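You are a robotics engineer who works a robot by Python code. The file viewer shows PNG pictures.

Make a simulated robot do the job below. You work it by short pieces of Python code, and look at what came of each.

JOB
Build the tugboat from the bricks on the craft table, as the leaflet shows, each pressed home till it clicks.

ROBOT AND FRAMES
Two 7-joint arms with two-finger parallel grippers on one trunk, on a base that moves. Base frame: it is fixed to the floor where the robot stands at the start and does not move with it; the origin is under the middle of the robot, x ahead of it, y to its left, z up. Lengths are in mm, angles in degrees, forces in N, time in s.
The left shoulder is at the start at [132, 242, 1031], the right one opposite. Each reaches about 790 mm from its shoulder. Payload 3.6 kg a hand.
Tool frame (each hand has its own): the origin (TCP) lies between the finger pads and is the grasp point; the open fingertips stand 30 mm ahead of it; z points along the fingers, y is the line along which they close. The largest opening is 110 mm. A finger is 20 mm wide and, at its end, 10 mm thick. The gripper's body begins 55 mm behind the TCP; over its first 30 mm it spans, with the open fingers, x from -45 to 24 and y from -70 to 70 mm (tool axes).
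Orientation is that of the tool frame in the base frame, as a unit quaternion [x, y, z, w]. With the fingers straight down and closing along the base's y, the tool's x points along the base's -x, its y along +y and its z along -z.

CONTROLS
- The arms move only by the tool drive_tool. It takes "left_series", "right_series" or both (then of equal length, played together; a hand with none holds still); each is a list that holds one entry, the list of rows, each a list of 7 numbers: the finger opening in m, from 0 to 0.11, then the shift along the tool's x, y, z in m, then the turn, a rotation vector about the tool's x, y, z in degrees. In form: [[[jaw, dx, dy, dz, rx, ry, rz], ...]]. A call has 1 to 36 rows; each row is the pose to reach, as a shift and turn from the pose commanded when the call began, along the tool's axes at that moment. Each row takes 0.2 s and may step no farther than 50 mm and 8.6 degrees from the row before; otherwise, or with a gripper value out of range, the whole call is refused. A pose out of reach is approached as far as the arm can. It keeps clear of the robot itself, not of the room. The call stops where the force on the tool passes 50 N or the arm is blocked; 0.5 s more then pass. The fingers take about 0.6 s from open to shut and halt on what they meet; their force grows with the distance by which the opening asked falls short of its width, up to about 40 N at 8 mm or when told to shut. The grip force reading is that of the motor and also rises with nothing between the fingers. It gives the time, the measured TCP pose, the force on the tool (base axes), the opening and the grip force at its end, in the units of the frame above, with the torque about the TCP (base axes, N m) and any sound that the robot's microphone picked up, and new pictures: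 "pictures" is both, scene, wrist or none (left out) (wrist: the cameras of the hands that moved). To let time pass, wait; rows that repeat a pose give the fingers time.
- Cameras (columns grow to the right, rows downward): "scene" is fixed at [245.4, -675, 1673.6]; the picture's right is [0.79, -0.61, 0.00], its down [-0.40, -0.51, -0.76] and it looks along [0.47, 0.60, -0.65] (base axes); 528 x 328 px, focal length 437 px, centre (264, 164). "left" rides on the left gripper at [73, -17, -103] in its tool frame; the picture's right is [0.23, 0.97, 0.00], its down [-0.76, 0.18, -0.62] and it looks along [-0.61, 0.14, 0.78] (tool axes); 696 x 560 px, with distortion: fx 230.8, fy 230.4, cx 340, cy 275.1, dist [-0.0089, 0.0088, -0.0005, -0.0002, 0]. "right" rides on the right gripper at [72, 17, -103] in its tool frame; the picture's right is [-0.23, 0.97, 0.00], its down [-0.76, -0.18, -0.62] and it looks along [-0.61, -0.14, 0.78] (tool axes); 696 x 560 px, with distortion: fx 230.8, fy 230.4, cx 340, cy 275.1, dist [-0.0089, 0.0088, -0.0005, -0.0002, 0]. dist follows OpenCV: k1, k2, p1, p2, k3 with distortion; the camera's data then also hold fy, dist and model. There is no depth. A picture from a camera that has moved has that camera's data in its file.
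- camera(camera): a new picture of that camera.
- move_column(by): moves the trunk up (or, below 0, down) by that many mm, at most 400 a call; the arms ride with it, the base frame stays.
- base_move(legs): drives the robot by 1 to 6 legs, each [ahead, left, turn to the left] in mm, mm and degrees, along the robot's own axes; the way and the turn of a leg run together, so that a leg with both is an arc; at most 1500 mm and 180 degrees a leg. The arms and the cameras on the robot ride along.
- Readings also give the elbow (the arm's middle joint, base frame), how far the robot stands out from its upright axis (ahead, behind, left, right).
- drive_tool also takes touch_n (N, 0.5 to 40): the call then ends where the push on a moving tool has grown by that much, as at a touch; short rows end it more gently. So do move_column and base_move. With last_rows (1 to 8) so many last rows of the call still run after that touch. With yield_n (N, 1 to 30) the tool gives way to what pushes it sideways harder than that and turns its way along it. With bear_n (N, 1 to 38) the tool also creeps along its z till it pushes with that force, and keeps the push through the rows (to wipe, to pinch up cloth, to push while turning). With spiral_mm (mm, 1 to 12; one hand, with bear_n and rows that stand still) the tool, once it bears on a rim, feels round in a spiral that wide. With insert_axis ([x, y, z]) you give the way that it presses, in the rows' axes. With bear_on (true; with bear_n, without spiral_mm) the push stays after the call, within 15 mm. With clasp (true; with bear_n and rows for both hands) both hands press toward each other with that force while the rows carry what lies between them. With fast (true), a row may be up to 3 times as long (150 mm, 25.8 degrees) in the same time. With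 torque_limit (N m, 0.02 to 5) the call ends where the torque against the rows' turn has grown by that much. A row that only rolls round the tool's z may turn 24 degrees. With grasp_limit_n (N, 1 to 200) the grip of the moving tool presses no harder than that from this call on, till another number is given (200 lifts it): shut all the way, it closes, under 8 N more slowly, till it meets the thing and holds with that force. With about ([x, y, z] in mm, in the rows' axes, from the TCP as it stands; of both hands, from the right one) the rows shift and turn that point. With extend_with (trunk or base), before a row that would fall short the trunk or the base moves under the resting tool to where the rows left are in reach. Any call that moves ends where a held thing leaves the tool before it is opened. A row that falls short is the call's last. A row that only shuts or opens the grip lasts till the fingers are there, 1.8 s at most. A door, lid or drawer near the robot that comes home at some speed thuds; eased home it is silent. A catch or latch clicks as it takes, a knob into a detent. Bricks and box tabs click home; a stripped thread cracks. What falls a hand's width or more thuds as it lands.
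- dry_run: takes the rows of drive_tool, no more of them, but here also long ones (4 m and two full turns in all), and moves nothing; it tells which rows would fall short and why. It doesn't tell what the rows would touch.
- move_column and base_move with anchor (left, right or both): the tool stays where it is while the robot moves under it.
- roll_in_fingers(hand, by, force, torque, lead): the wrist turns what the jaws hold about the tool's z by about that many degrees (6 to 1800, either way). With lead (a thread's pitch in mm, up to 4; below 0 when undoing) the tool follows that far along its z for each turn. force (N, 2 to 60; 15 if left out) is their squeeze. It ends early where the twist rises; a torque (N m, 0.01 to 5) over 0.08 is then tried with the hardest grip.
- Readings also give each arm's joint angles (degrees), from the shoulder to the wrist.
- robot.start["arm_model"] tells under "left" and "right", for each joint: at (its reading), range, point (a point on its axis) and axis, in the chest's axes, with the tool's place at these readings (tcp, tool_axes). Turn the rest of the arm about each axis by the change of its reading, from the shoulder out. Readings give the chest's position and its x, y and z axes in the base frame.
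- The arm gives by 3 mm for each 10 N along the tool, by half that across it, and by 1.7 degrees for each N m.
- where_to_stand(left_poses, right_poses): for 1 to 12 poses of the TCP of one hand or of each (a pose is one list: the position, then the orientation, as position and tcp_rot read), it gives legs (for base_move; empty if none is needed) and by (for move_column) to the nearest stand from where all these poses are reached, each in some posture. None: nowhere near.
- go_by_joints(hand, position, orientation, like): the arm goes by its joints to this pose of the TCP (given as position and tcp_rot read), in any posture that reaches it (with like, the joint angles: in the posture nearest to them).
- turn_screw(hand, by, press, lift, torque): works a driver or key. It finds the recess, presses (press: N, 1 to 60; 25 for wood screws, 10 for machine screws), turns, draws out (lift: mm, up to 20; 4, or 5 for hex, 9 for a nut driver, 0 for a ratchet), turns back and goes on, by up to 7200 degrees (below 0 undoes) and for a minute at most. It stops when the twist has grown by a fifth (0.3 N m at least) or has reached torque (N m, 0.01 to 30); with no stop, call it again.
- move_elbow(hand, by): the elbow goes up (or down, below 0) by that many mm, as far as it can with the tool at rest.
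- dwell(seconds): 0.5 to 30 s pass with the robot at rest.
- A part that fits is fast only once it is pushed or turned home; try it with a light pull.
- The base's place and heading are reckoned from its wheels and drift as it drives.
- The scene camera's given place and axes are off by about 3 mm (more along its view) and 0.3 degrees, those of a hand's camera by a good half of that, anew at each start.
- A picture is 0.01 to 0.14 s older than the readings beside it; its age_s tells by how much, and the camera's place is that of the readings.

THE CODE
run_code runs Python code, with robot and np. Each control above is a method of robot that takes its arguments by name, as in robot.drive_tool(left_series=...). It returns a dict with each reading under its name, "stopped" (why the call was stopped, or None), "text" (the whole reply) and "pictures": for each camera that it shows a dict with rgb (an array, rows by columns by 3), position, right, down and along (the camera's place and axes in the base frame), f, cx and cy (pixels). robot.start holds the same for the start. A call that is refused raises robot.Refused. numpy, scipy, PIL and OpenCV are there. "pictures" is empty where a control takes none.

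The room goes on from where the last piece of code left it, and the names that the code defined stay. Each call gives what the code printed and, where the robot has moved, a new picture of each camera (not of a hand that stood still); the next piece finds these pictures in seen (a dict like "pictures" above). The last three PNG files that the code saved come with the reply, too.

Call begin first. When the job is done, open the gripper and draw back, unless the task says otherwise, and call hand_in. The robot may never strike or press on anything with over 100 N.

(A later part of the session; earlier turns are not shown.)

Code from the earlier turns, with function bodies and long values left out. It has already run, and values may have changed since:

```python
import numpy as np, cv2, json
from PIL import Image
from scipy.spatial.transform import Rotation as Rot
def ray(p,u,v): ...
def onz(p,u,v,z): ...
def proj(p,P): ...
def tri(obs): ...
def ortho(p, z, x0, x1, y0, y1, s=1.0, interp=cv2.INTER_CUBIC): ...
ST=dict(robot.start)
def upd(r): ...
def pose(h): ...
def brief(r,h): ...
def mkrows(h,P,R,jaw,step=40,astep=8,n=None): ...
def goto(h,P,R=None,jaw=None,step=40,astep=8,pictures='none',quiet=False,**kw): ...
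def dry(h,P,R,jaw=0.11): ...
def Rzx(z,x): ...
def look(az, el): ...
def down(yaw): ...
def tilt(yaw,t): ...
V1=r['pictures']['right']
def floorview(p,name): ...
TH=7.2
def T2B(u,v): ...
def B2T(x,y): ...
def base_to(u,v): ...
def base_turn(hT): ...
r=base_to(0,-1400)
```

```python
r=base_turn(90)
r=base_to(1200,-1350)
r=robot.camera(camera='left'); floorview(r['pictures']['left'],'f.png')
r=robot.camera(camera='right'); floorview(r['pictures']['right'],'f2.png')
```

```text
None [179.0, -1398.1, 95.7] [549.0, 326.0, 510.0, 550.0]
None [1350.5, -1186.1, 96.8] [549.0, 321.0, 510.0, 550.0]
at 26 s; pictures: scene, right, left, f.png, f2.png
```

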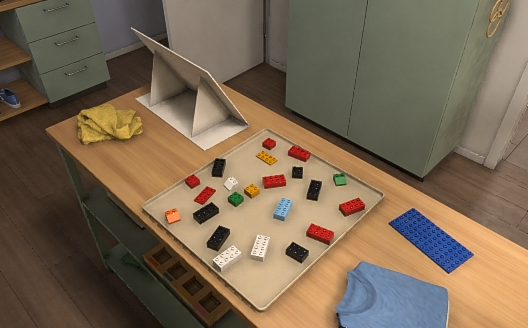

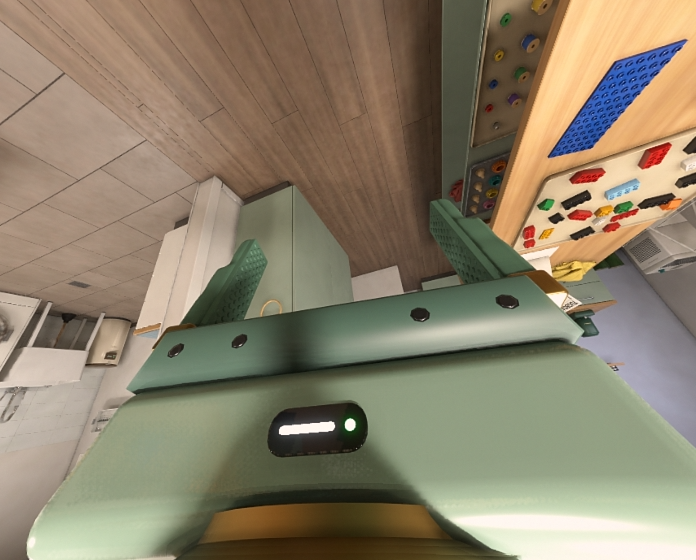

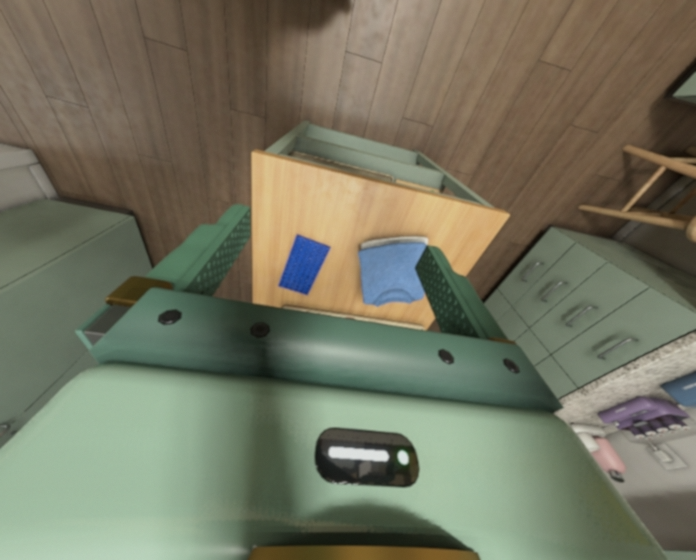

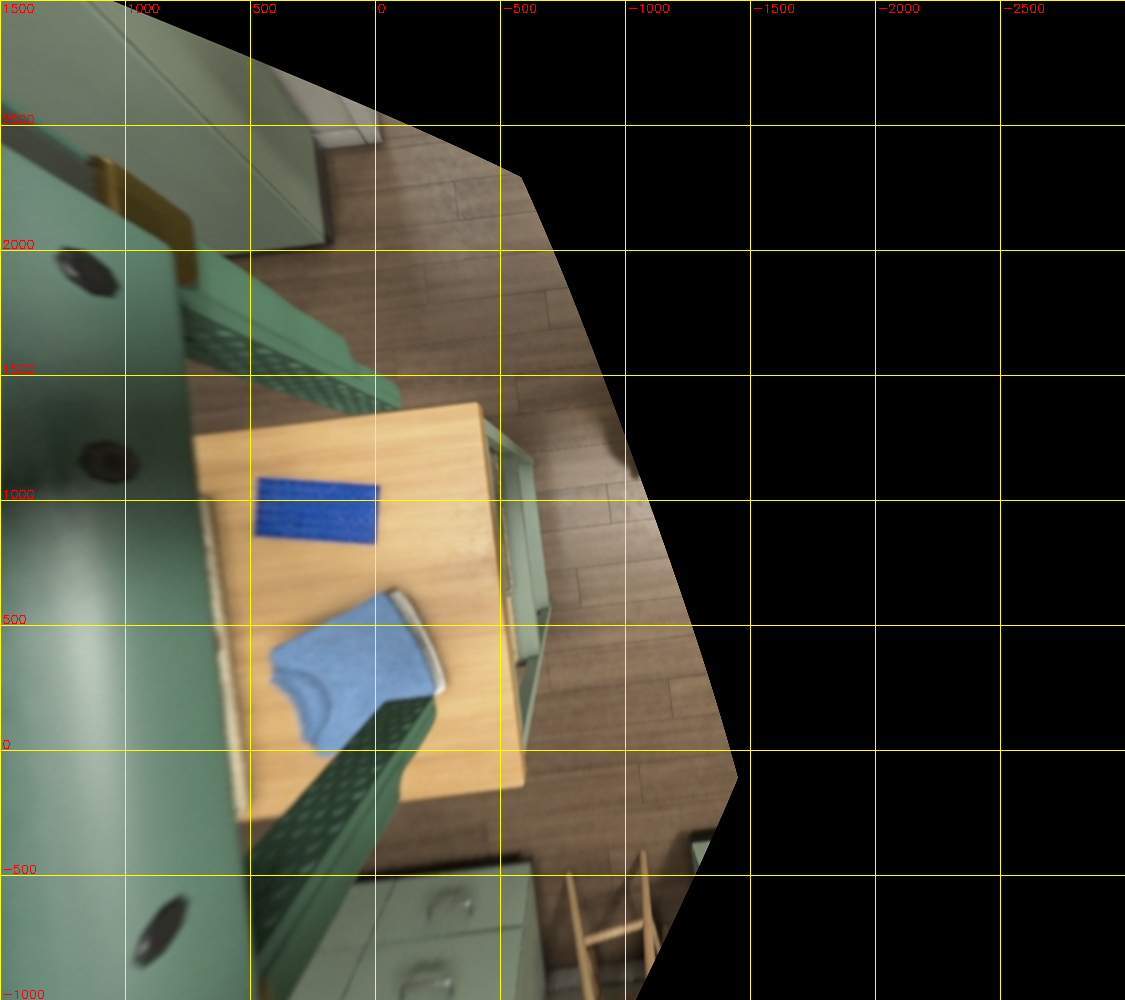

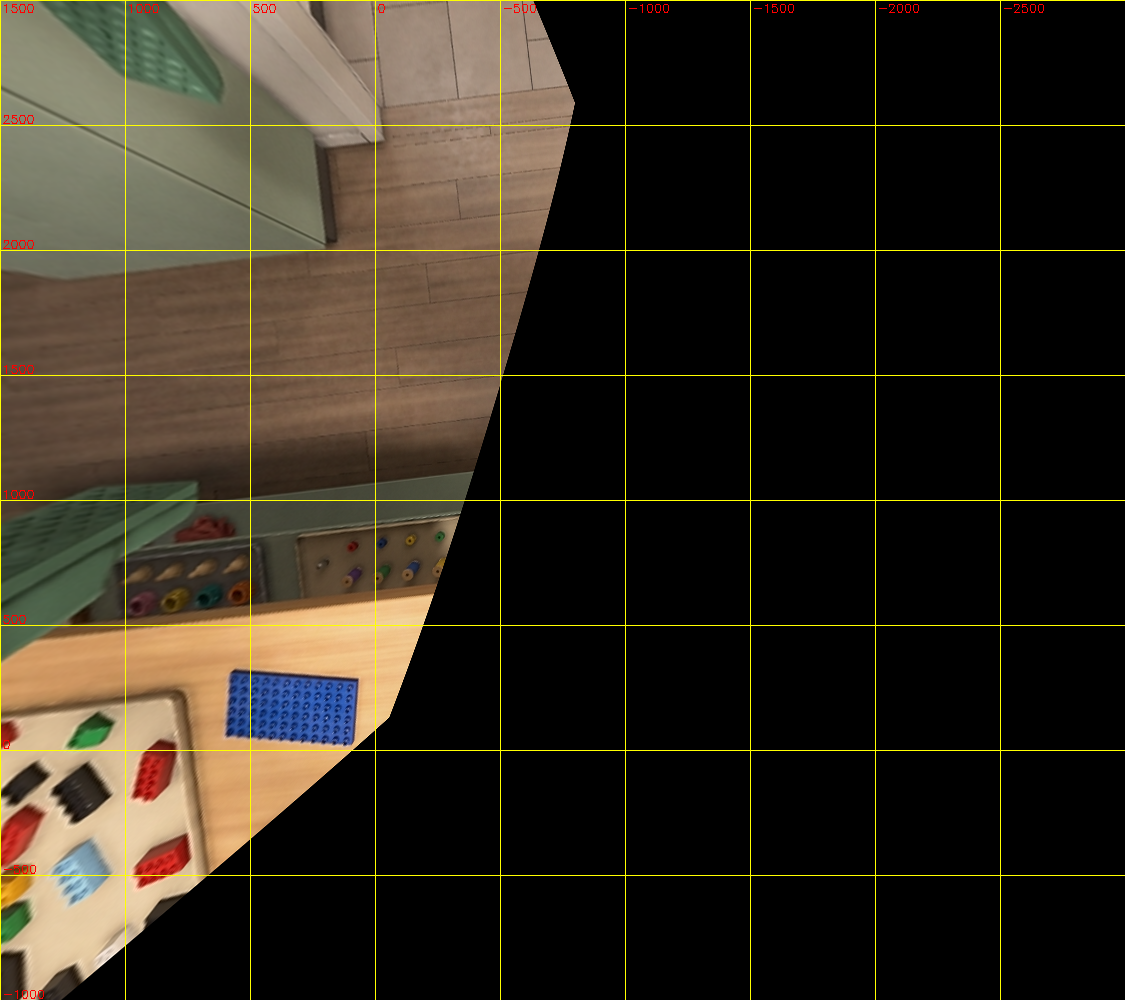

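```python
r=base_turn(180)
r=base_to(1480,-1100)
r=base_to(1540,-400)
if not r['stopped']: r=base_to(1540,100)
print(r['text'])
```

```text
None [1348.8, -1187.5, -173.7] [549.0, 292.0, 511.0, 549.0]
None [1603.7, -908.2, -173.7] [548.0, 303.0, 510.0, 550.0]
None [1581.2, -214.9, -173.5] [549.0, 309.0, 511.0, 549.0]
None [1514.8, 293.4, -173.4] [549.0, 309.0, 511.0, 549.0]
clock: 42.0
left_position: [1048.4, -42.2, 1232.4]
left_tcp_rot: [0.998, 0.057, 0.0, 0.001]
left_contact_force: [0.1, -1.0, 0.1]
left_torque: [0.02, 0.03, 0.01]
left_gripper_width: 110.1
left_gripper_force: 0.0
left_joint angles: [132.1, 43.4, -109.1, 85.7, 156.8, -122.0, 81.9]
left_elbow: [1301.6, -173.5, 1369.0]
right_position: [1045.9, 489.0, 1227.6]
right_tcp_rot: [0.976, -0.031, -0.215, -0.008]
right_contact_force: [0.3, 0.3, -0.5]
right_torque: [-0.01, 0.02, 0.0]
right_gripper_width: 110.1
right_gripper_force: 0.0
right_joint angles: [132.5, 55.9, -98.6, 120.8, -122.1, 111.7, -142.9]
right_elbow: [1240.5, 744.6, 1345.6]
trunk travel left (down, up): [-348.0, 415.0]
robot x, y, heading: [1514.8, 293.4, -173.4]
stands out: [549.0, 309.0, 511.0, 549.0]
chest position: [1473.5, 284.0, 1234.7]
chest axes: [[-0.9878, -0.1118, -0.1083], [0.1125, -0.9936, -0.0006], [-0.1075, -0.0128, 0.9941]]
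at 42 s; pictures: scene, right, left
```

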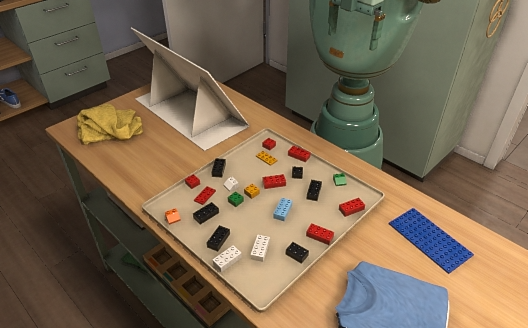

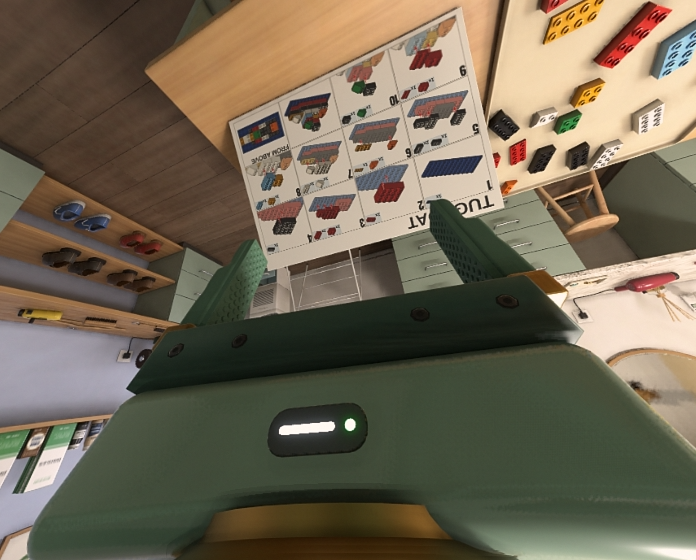

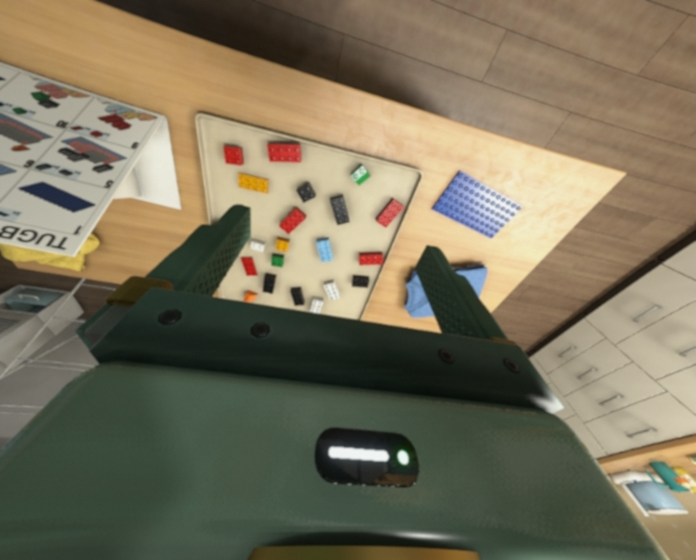

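```python
rp=seen['right']; sc=seen['scene']
LTL,e1=tri([(rp,502,210),(sc,625/3,215/3)]); LTR,e2=tri([(rp,269,270),(sc,393/3,82/3)]); LBL,e3=tri([(rp,462,7),(sc,746/3,377/3)])
print(LTL,e1,LTR,e2,LBL,e3, onz(rp,228,122,803),onz(rp,462,7,803))
Image.fromarray(rp['rgb'][0:290,200:520][::-1,::-1]).resize((1280,1160),Image.LANCZOS).save('r.png')
```

```text
[ 806.17280745  280.05556784 1065.94094668] [13.871475076249094, 13.871475076249165] [ 765.09956994  712.14132683 1053.45361095] [13.180081523157806, 13.180081523158055] [959.58676036 294.96232753 810.11535647] [20.07778569040959, 20.077785690409808] [946.44330912 701.64332409 803.        ] [973.21877246 280.42983079 803.        ]
at 42 s; pictures: r.png
```

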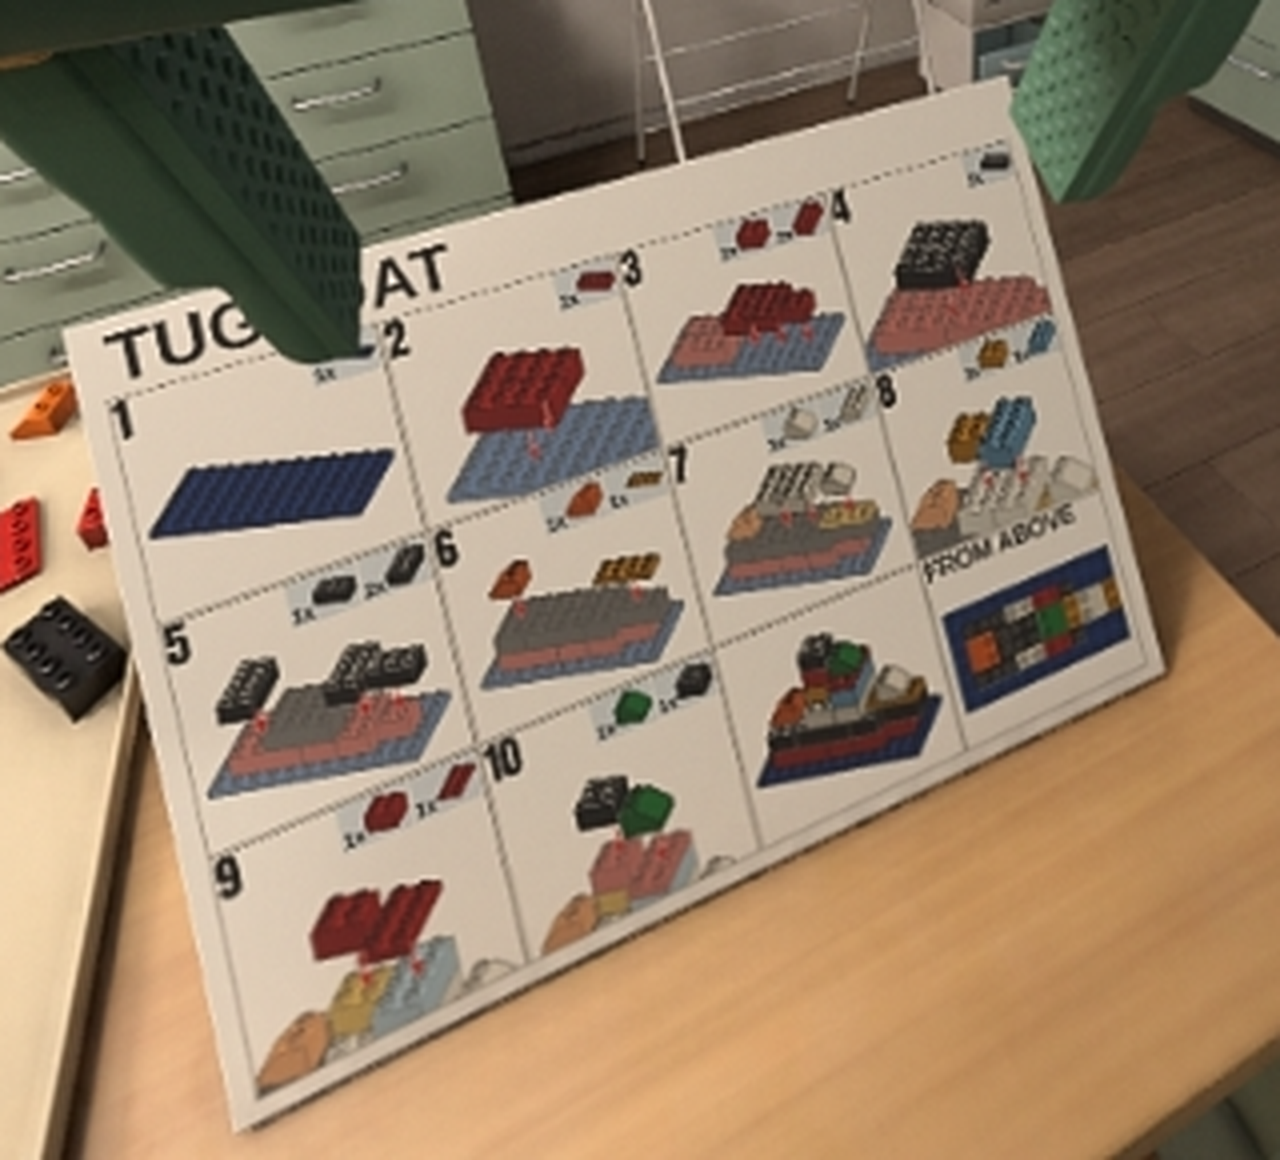

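```python
from scipy.optimize import least_squares
px=np.array([[502,209],[268,270.5],[228,122],[461.5,7]],float)
def leafpts(q):
    o=q[:3];a=q[3];t=q[4];H=q[5]
    ex=np.array([-np.sin(a),np.cos(a),0]); ey=np.array([-np.cos(a)*np.cos(t),-np.sin(a)*np.cos(t),np.sin(t)])
    return np.array([o+ey*H,o+ey*H+ex*420,o+ex*420,o]),ex,ey
s=least_squares(lambda q:(proj(rp,leafpts(q)[0])-px).ravel(),[973,280,803,0.07,1.05,297])
print(s.x,s.fun.round(1)); LP,Lex,Ley=leafpts(s.x); Lo=LP[3]; Ln=np.cross(Lex,Ley); print(LP.round(),Ln)
def leafrect(p,a0,a1,b0,b1,s):
    A,B=np.meshgrid(np.arange(a0,a1,1/s),np.arange(b1,b0,-1/s))
    P=Lo+A[...,None]*Lex+B[...,None]*Ley
    uv=proj(p,P).astype(np.float32)
    return cv2.remap(p['rgb'],uv[...,0],uv[...,1],cv2.INTER_LANCZOS4)
RL=Rzx(-Ln,-Ley)
def leafpose(a,b,dist,R=RL):
    # camera looks along tool z at leaflet point (a,b), from dist
    c=Lo+a*Lex+b*Ley-R.apply([0,0,1])*dist
    return c-R.apply([72,17,-103])
P=leafpose(210,100,260); print(P,dry('right',P,RL))
```

```text
[9.73839438e+02 2.81967272e+02 8.04934096e+02 6.15901404e-02
 1.02526683e+00 2.98686990e+02] [ 0.1 -0.5  0.4  0.5 -0.4 -0.3 -0.1  0.3]
[[ 819.  272. 1060.]
 [ 793.  692. 1060.]
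 [ 948.  701.  805.]
 [ 974.  282.  805.]] [0.8532318  0.05261722 0.51887081]
[1004.7481441   511.30458012 1033.43147193] right hand would fall short: row 9, 10, 11, 12 (row 9: joint 5 at its end (1 is at the shoulder); short by 5.0 mm and 1.0 degrees; another posture of the arm reaches the last pose; with extend_with the robot looks for a place from which the rows are in reach)
at 42 s; pictures: scene
```

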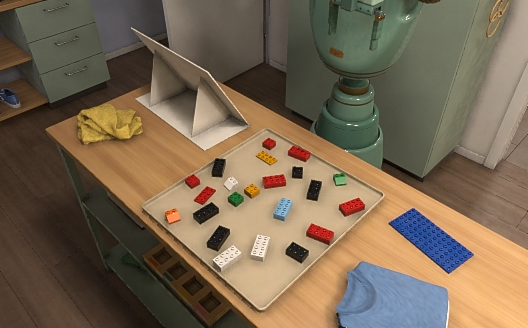

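```python
AM=robot.start['arm_model']
def chest(st=None):
    st=st or ST
    A=np.array(st['chest axes']).T; U,_,Vt=np.linalg.svd(A); return np.array(st['chest position']),U@Vt
def fk(h,q,ch=None,full=False):
    m=AM[h]; c,A=ch or chest()
    Rm=np.eye(3);t=np.zeros(3);pts=[]
    for i in range(7):
        p=np.array(m['point'][i]);ax=np.array(m['axis'][i]);ax=ax/np.linalg.norm(ax)
        pts.append(c+A@(Rm@p+t))
        Ri=cv2.Rodrigues(ax*np.radians(q[i]-m['at'][i]))[0]
        t=t+Rm@(p-Ri@p);Rm=Rm@Ri
    P=c+A@(Rm@np.array(m['tcp'])+t); R=A@Rm@np.array(m['tool_axes']).T
    return (P,R,np.array(pts)) if full else (P,R)
for h in('left','right'):
    P,R=fk(h,ST[h+'_joint angles']); print(P-pose(h)[0],(Rot.from_matrix(R).inv()*pose(h)[1]).as_rotvec(degrees=True))
def ik(h,P,R,q0,ch=None,w=0.02):
    rg=np.array(AM[h]['range']);mid=rg.mean(1);half=(rg[:,1]-rg[:,0])/2; ch=ch or chest(); Rm=R.as_matrix()
    def f(q):
        p,r=fk(h,q,ch)
        return np.r_[p-P,cv2.Rodrigues(r.T@Rm)[0].ravel()*200,w*20*((q-mid)/half)**3]
    s=least_squares(f,np.clip(q0,rg[:,0]+1,rg[:,1]-1),bounds=(rg[:,0],rg[:,1]),max_nfev=60)
    return s.x,np.linalg.norm(s.fun[:6]),np.min(np.minimum(s.x-rg[:,0],rg[:,1]-s.x))
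def iks(h,P,R,n=12,ch=None):
    rg=np.array(AM[h]['range']);out=[];rs=np.random.RandomState(0)
    for i in range(n):
        q0=np.array(ST[h+'_joint angles']) if i==0 else np.r_[rs.uniform(40,130),rs.uniform(10,70),rs.uniform(-110,-20),rs.uniform(50,120),rs.uniform(-150,150,3)]
        q,e,m=ik(h,np.asarray(P,float),R,q0,ch)
        if e<1 and not any(np.abs(q-o[0]).max()<15 for o in out): out.append((q,m,fk(h,q,ch,True)[2][3]))
    return out
for o in iks('right',leafpose(210,100,260),RL): print(o[0].round(),round(o[1]),o[2].round())
```

```text
[0.63054933 0.85509228 1.19001801] [-0.04164236  0.11344372 -0.01966599]
[ 0.07691984 -0.20697703  2.20158037] [-0.00698445  0.12282392 -0.04886116]
[ 36.  63. -46. 136.  36. -87.  94.] 8 [1300.  777. 1102.]
[ 67.  69. -81. 136.  35. -83. 108.] 8 [1274.  788. 1169.]
[ 11.   6.   4. 136. 154.  99. 153.] 8 [1369.  549.  926.]
[ 53.  68. -66. 136.  35. -85. 103.] 8 [1283.  786. 1144.]
[  14.  -15.   14.  136.   31. -100.   12.] 8 [1365.  443.  936.]
at 42 s; pictures: none, as the robot has not moved
```

```python
for ext in (0,-15):
    R=RL*Rot.from_euler('y',-ext,degrees=True)
    print('ext',ext,R.as_matrix()[:,2].round(2))
    for a,b in [(60,220),(360,220),(60,50),(360,50)]:
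        P=leafpose(a,b,175,R)
        for q0 in (ST['right_joint angles'],[67,69,-81,136,35,-83,108]):
            q,e,m=ik('right',P,R,q0); print(a,b,P.round(),q.round(),round(e,1),round(m))
```

```text
ext 0 [-0.85 -0.05 -0.52]
60 220 [ 879.  353. 1092.] [ 116.   26. -124.  103. -164.   72.  -94.] 0.0 0
60 220 [ 879.  353. 1092.] [ 77.  32. -74. 103.  49. -95. 100.] 0.0 41
360 220 [ 861.  653. 1092.] [ 113.   71. -119.  100. -149.   38. -126.] 0.0 15
360 220 [ 861.  653. 1092.] [ 73.  72. -69. 100.  57. -49.  60.] 0.0 44
60 50 [967. 359. 947.] [ 115.    5. -147.  108. -164.   74.  -62.] 35.1 0
60 50 [967. 359. 947.] [ 61.  35. -86. 112.  28. -95. 117.] 0.0 32
360 50 [949. 658. 947.] [   2.   46.    2.  109. -164.   51. -172.] 3.5 0
360 50 [949. 658. 947.] [ 58.  79. -83. 109.   9. -38. 101.] 0.0 35
ext -15 [-0.69 -0.04 -0.72]
60 220 [ 853.  352. 1095.] [ 110.   26. -110.   88. -141.   71. -122.] 0.0 23
60 220 [ 853.  352. 1095.] [ 82.  26. -69.  88.  68. -97.  89.] 0.0 49
360 220 [ 834.  651. 1095.] [ 109.   63. -109.   85. -121.   52. -159.] 0.0 13
360 220 [ 834.  651. 1095.] [ 79.  62. -65.  85.  81. -69.  47.] 0.0 59
60 50 [941. 357. 949.] [ 102.   25. -126.  104. -164.   71.  -90.] 0.0 0
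60 50 [941. 357. 949.] [ 68.  33. -82. 104.  50. -92. 106.] 0.0 40
360 50 [923. 657. 949.] [  89.   73. -109.  101. -150.   40. -128.] 0.0 14
360 50 [923. 657. 949.] [ 65.  73. -79. 101.  54. -46.  65.] 0.0 43
at 42 s; pictures: none, as the robot has not moved
```

```python
def gj(h,P,R,like=None):
    a=dict(hand=h,position=[float(x) for x in P],orientation=[float(x) for x in R.as_quat()])
    if like is not None: a['like']=[float(x) for x in like]
    r=upd(robot.go_by_joints(**a)); brief(r,h); print(r[h+'_joint angles'],r[h+'_elbow']); return r
P=np.array([960,500,1250.])
q,e,m=ik('right',P,RL,[77,50,-70,110,50,-80,90]);print(q.round(),e,m)
r=gj('right',P,RL,q)
if not r['stopped']:
    r=goto('right',leafpose(210,110,260),RL,pictures='wrist')
    LV=[r['pictures']['right']]
    Image.fromarray(leafrect(LV[0],-10,430,-10,310,3.2)).save('leaf.png')
```

```text
[  85.   57.  -52.  126.   83. -109.   94.] 0.0003766648070087509 18.34833890586529
right t 47.1 pos [959.5, 499.4, 1249.8] q [0.871, 0.03, -0.49, 0.015] F [-0.1, 0.1, 0.2] w 110.1 gf 0.1 stop None
[95.5, 60.5, -65.0, 125.7, 82.3, -102.2, 94.6] [1223.0, 757.8, 1243.8]
right t 49.4 pos [999.6, 510.7, 1041.9] q [0.871, 0.025, -0.49, 0.014] F [-0.3, 0.8, -0.3] w 110.1 gf 0.0 stop None
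at 49 s; pictures: scene, right, leaf.png
```

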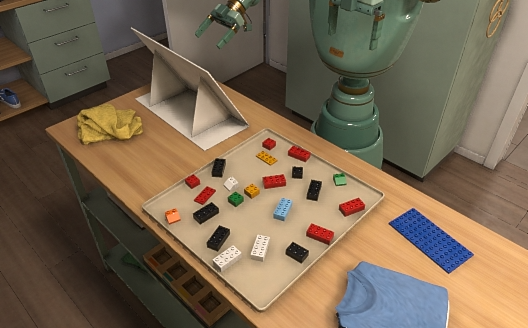

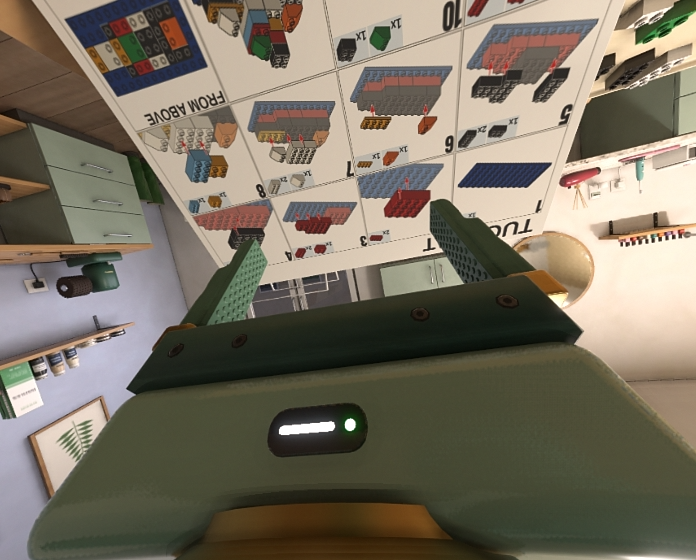

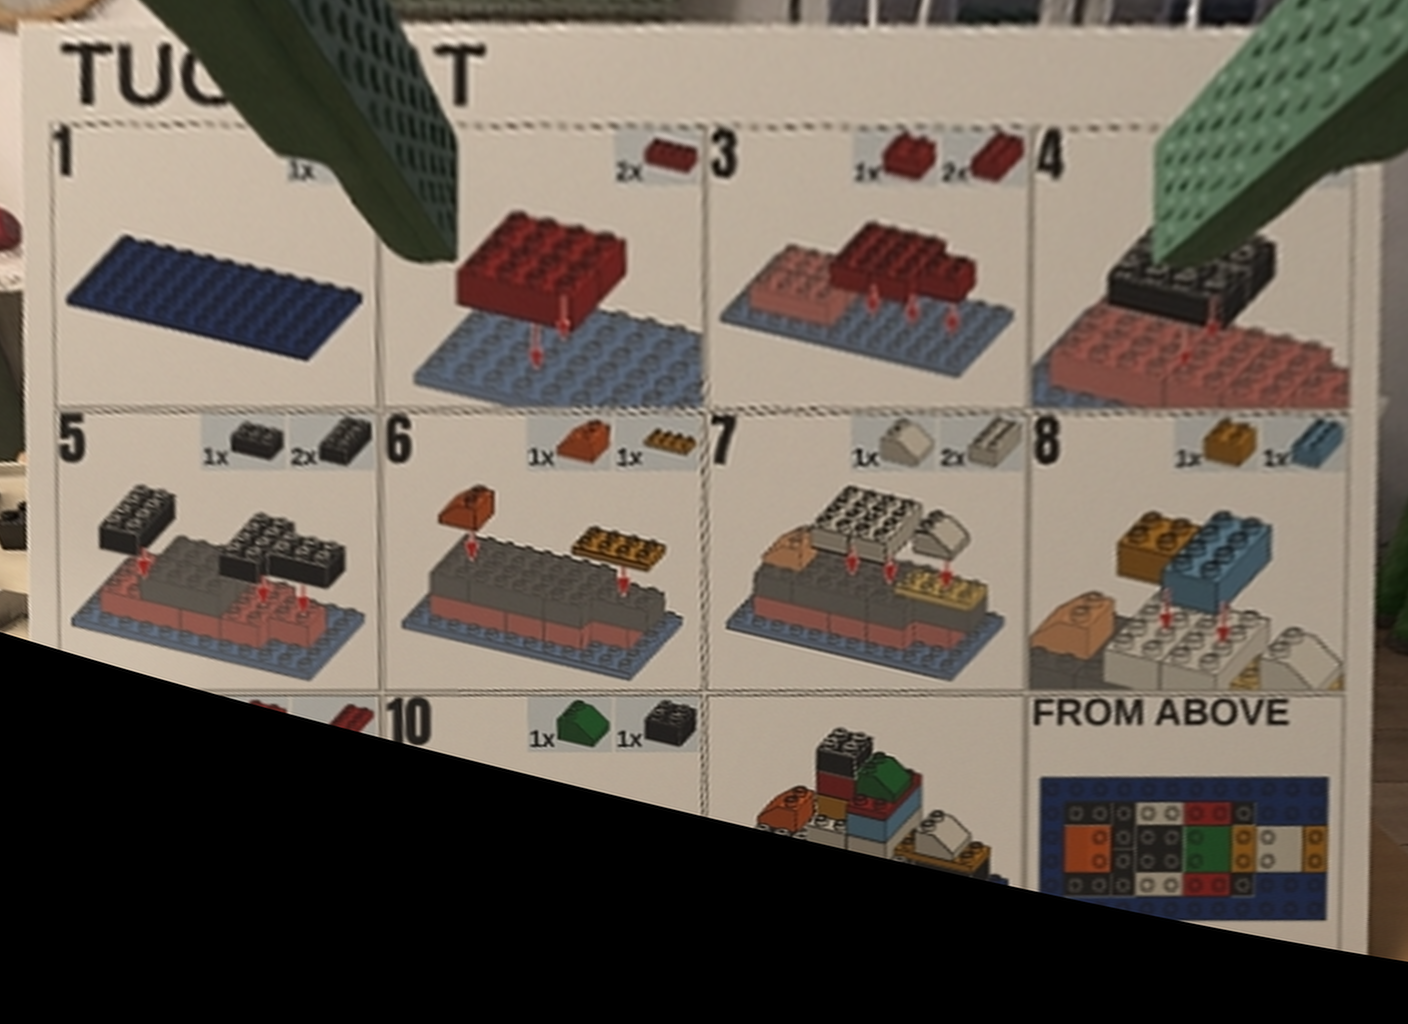

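```python
PA=[58,160,261,362];PB=[228,138,49]
LVp={}
for j,order in ((0,[0,1,2,3]),(1,[3,2,1,0]),(2,[0,1,2,3])):
    for i in order:
        r=goto('right',leafpose(PA[i],PB[j]-20,175),RL,quiet=True,step=30)
        if r['stopped']: raise SystemExit
        LVp[j*4+i+1]=robot.camera(camera='right')['pictures']['right']
r=goto('right',leafpose(300,100,260),RL)
def panel(k,s=7.5):
    j,i=divmod(k-1,4); im=leafrect(LVp[k],PA[i]-53,PA[i]+53,PB[j]-47,PB[j]+47,s)
    return (255*np.clip(im/215.,0,1)**0.7).astype(np.uint8)
for n,ks in enumerate([(1,2,3,4),(5,6,7,8),(9,10,11,12)]):
    ims=[panel(k)[:700,:790] for k in ks]
    Image.fromarray(np.vstack([np.hstack(ims[:2]),np.hstack(ims[2:])])).save(f'p{n}.png')
```

```text
right t 66.5 pos [1000.1, 599.9, 1034.2] q [0.87, 0.026, -0.491, 0.018] F [0.6, 0.0, 0.7] w 110.1 gf 0.1 stop None
at 66 s; pictures: scene, right, p0.png, p1.png, p2.png
```

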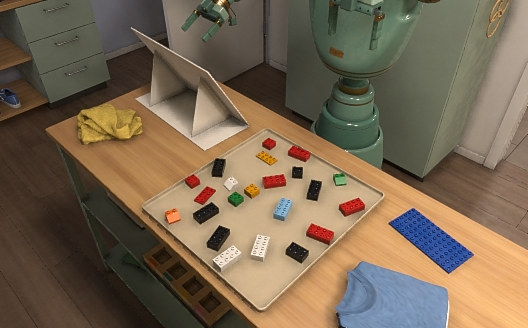

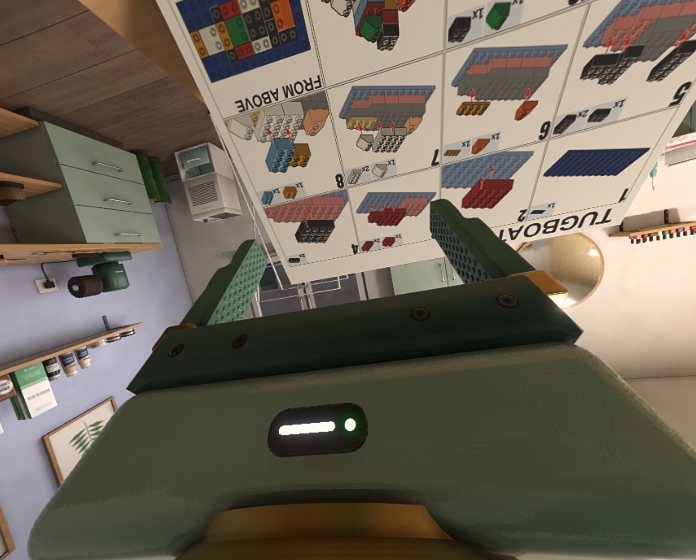

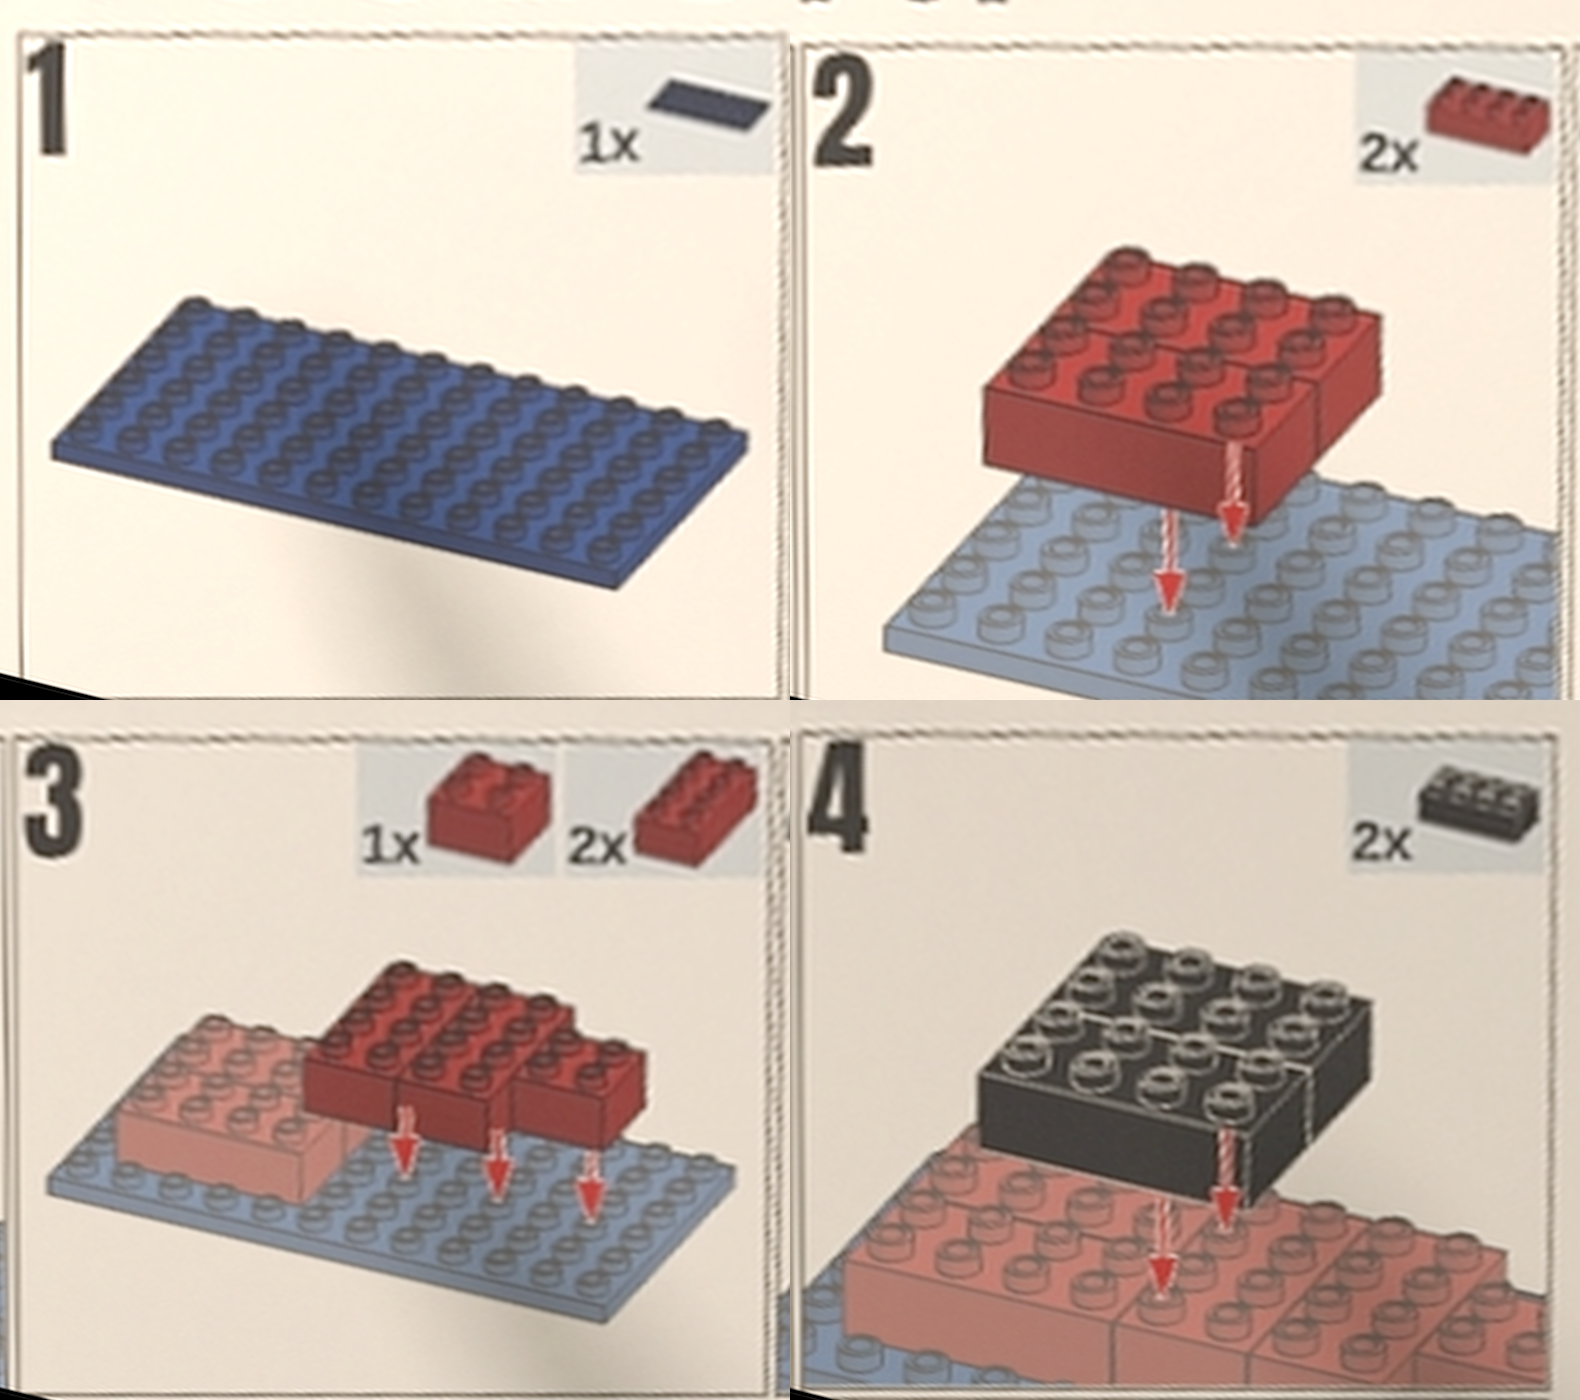

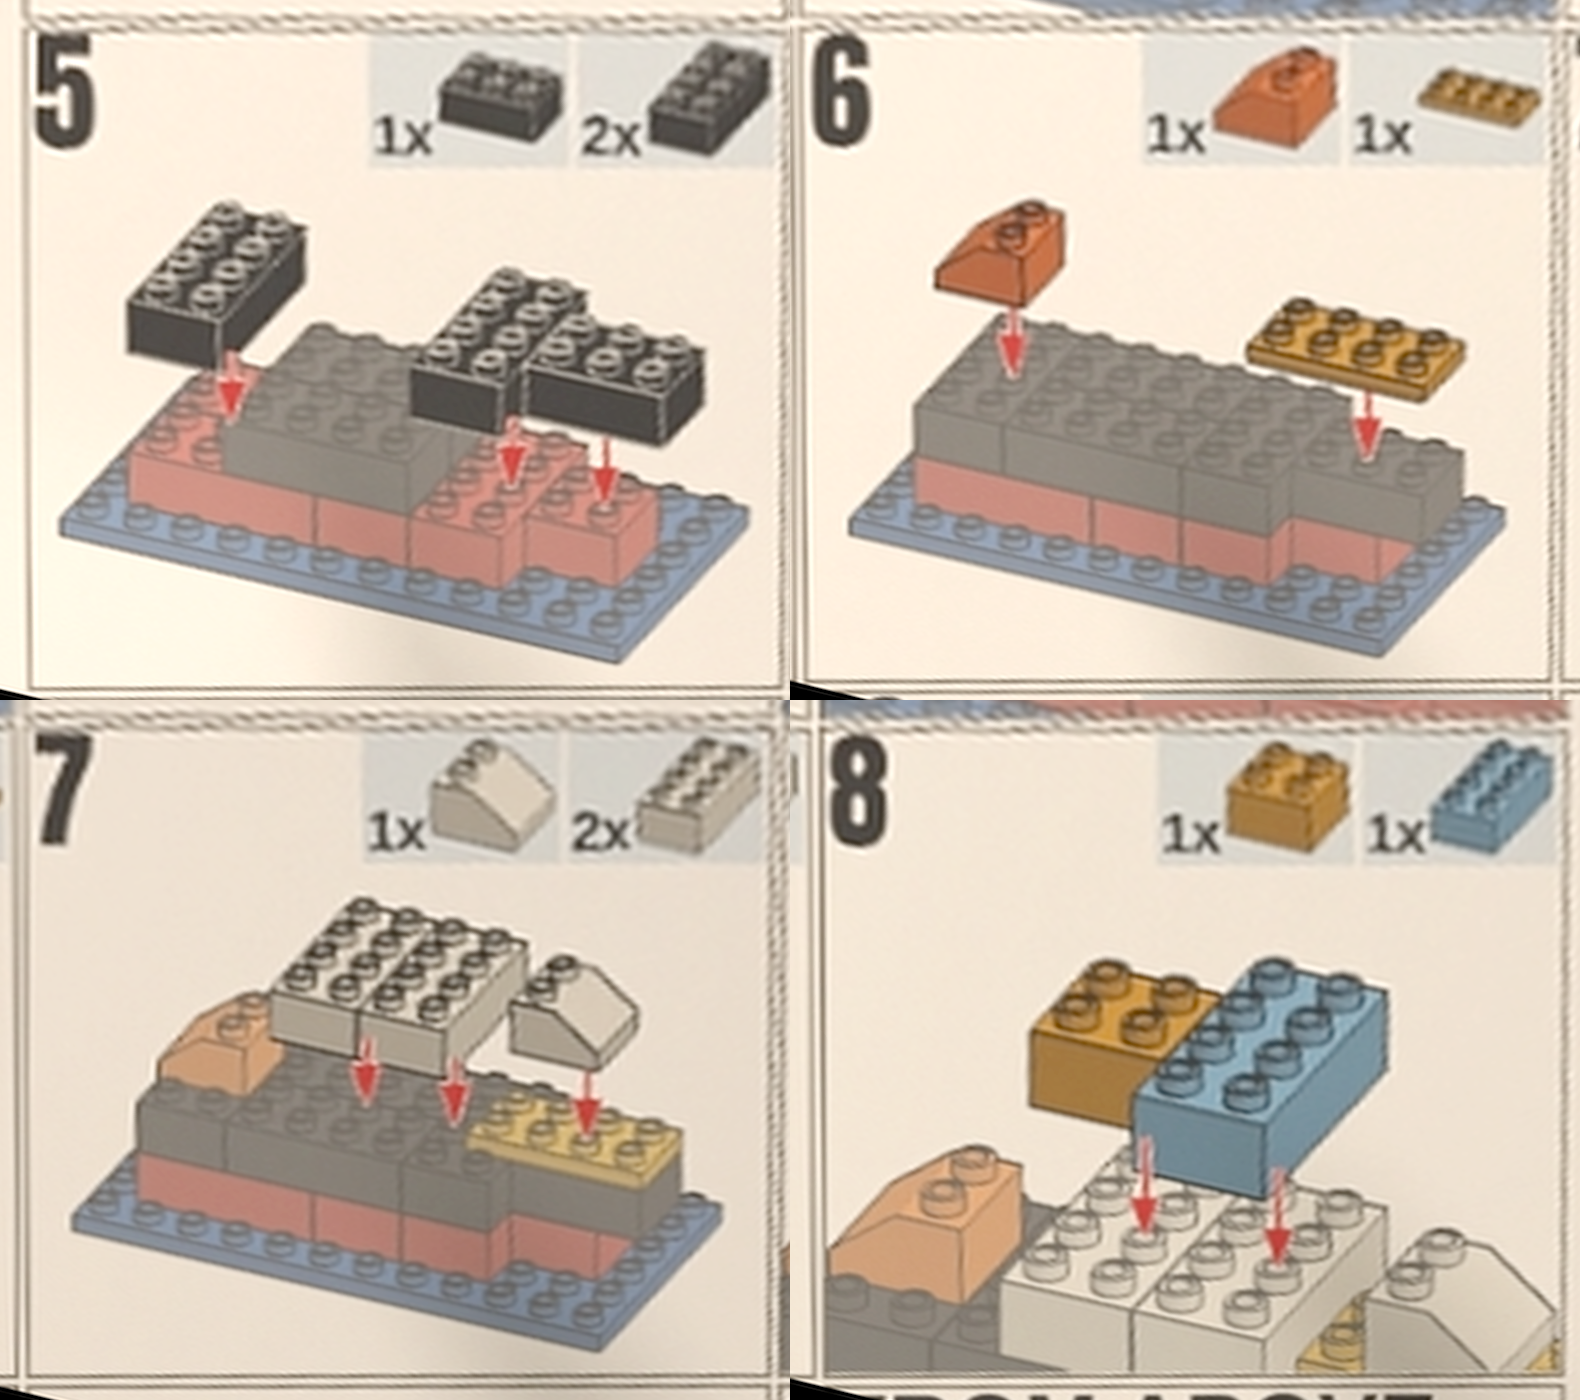

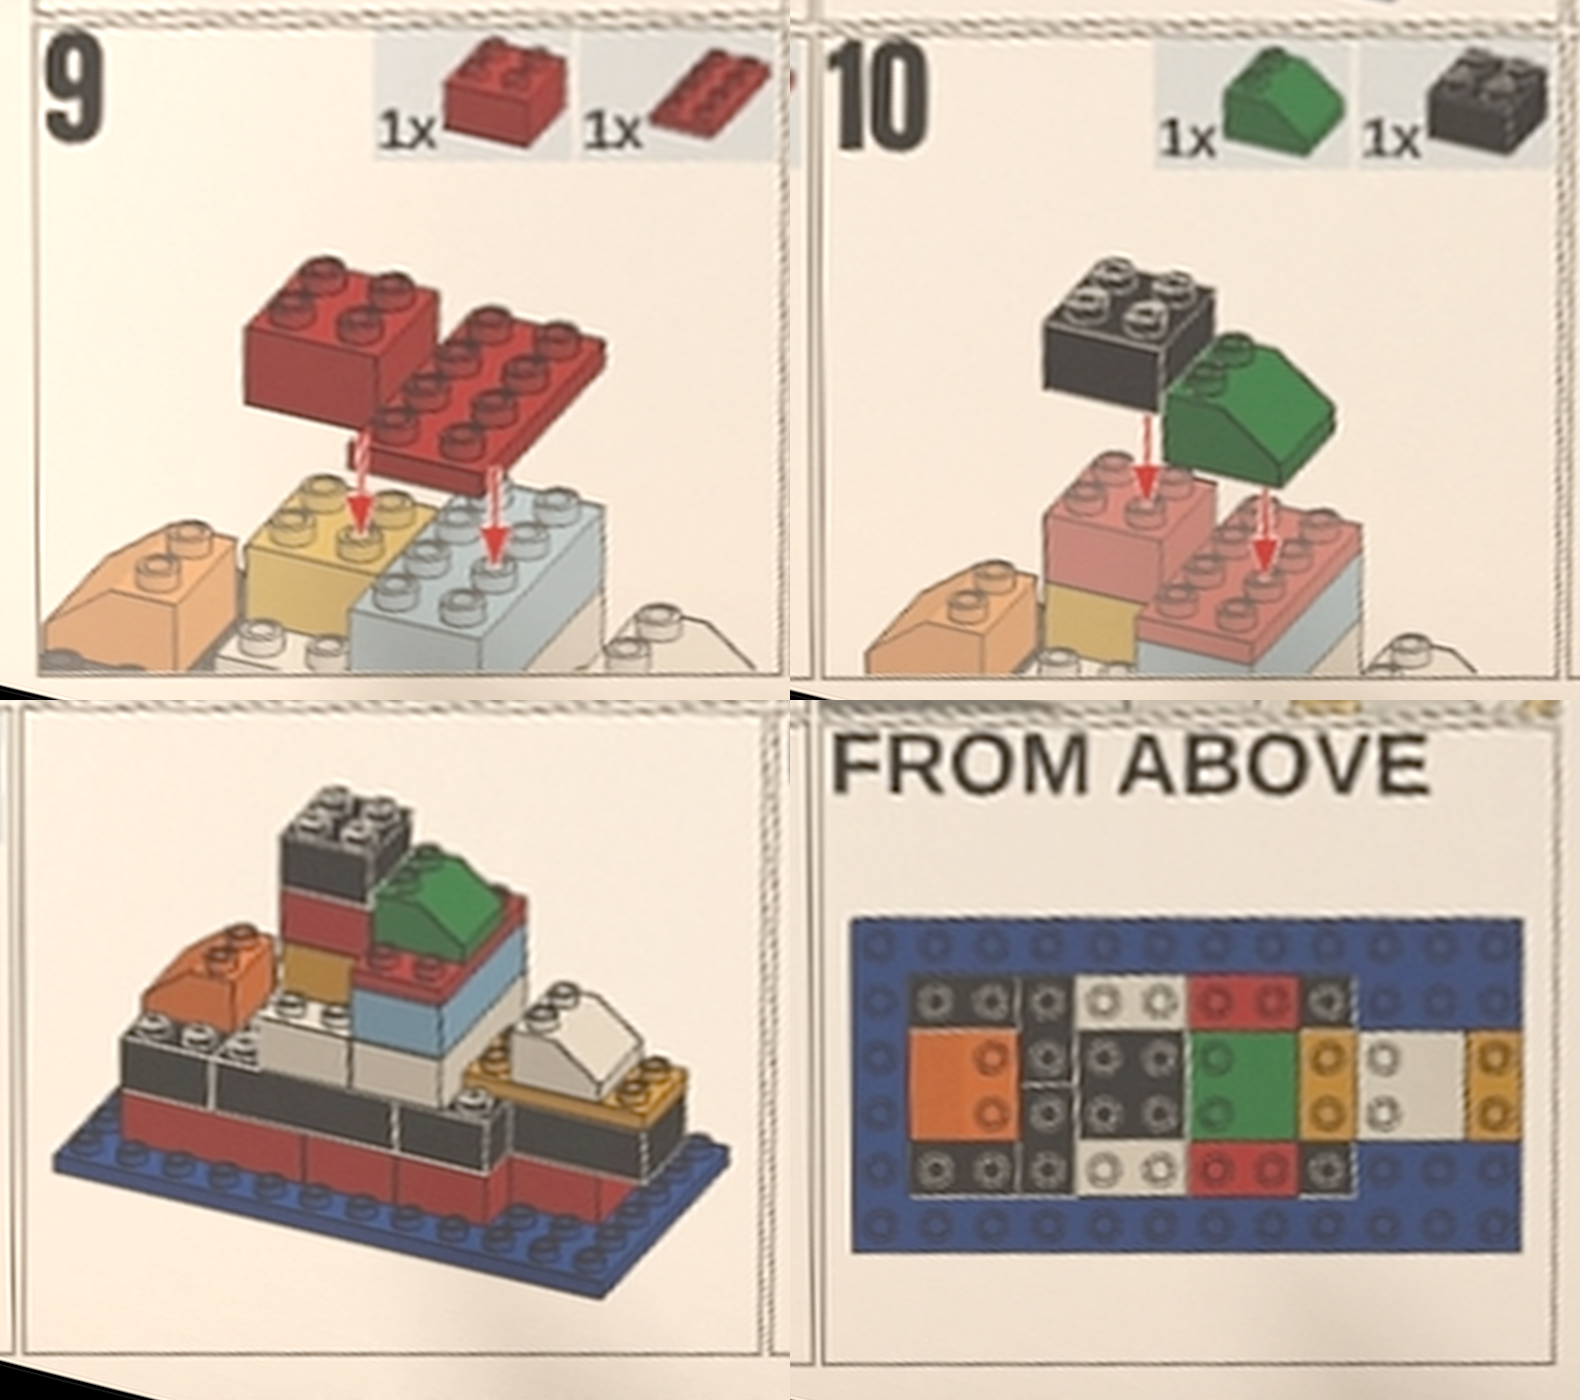

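```python
# name, kind, nx(X), ny(Y), col0,row0, z of underside in plate-thirds
PLAN=[('r24a',4,2,1,1,0,3),('r24b',4,2,1,3,0,3),('r24c',2,4,5,1,0,3),('r24d',2,4,7,1,0,3),('r22a',2,2,9,2,0,3),
('k24a',4,2,3,1,3,3),('k24b',4,2,3,3,3,3),('k24c',2,4,1,1,3,3),('k24d',2,4,7,1,3,3),('k23',3,2,9,2,3,3),
('oslope',2,2,1,2,6,3),('yplate',4,2,8,2,6,1),('w24a',2,4,4,1,6,3),('w24b',2,4,6,1,6,3),('wslope',2,2,9,2,7,3),
('y22',2,2,4,2,9,3),('b24',2,4,6,1,9,3),('r22b',2,2,4,2,12,3),('rplate',2,4,6,1,12,1),('gslope',2,2,6,2,13,3),('k22',2,2,4,2,15,3)]
HD=ST['robot x, y, heading'][2]
r=goto('right',[1020,520,1200],down(187))
print(r['right_joint angles'])
x,y,_=ST['robot x, y, heading']
def rob(a,l,z):
    x,y,hd=ST['robot x, y, heading'];c,s=np.cos(np.radians(hd)),np.sin(np.radians(hd)); return np.array([x+c*a-s*l,y+s*a+c*l,z])
print(dry('left',rob(380,480,1260),down(187+30)))
```

```text
right t 68.6 pos [1020.5, 520.0, 1199.6] q [0.998, 0.06, 0.001, -0.001] F [-0.2, -0.3, 0.3] w 110.1 gf 0.1 stop None
[114.8, 52.5, -86.2, 98.6, 155.0, -135.5, 98.8]
left hand would fall short: row 12 (row 12: joint 1, 5 at its end (1 is at the shoulder); short by 19.0 mm and 2.0 degrees; another posture of the arm reaches the last pose; with extend_with the robot looks for a place from which the rows are in reach)
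at 69 s; pictures: scene, right
```

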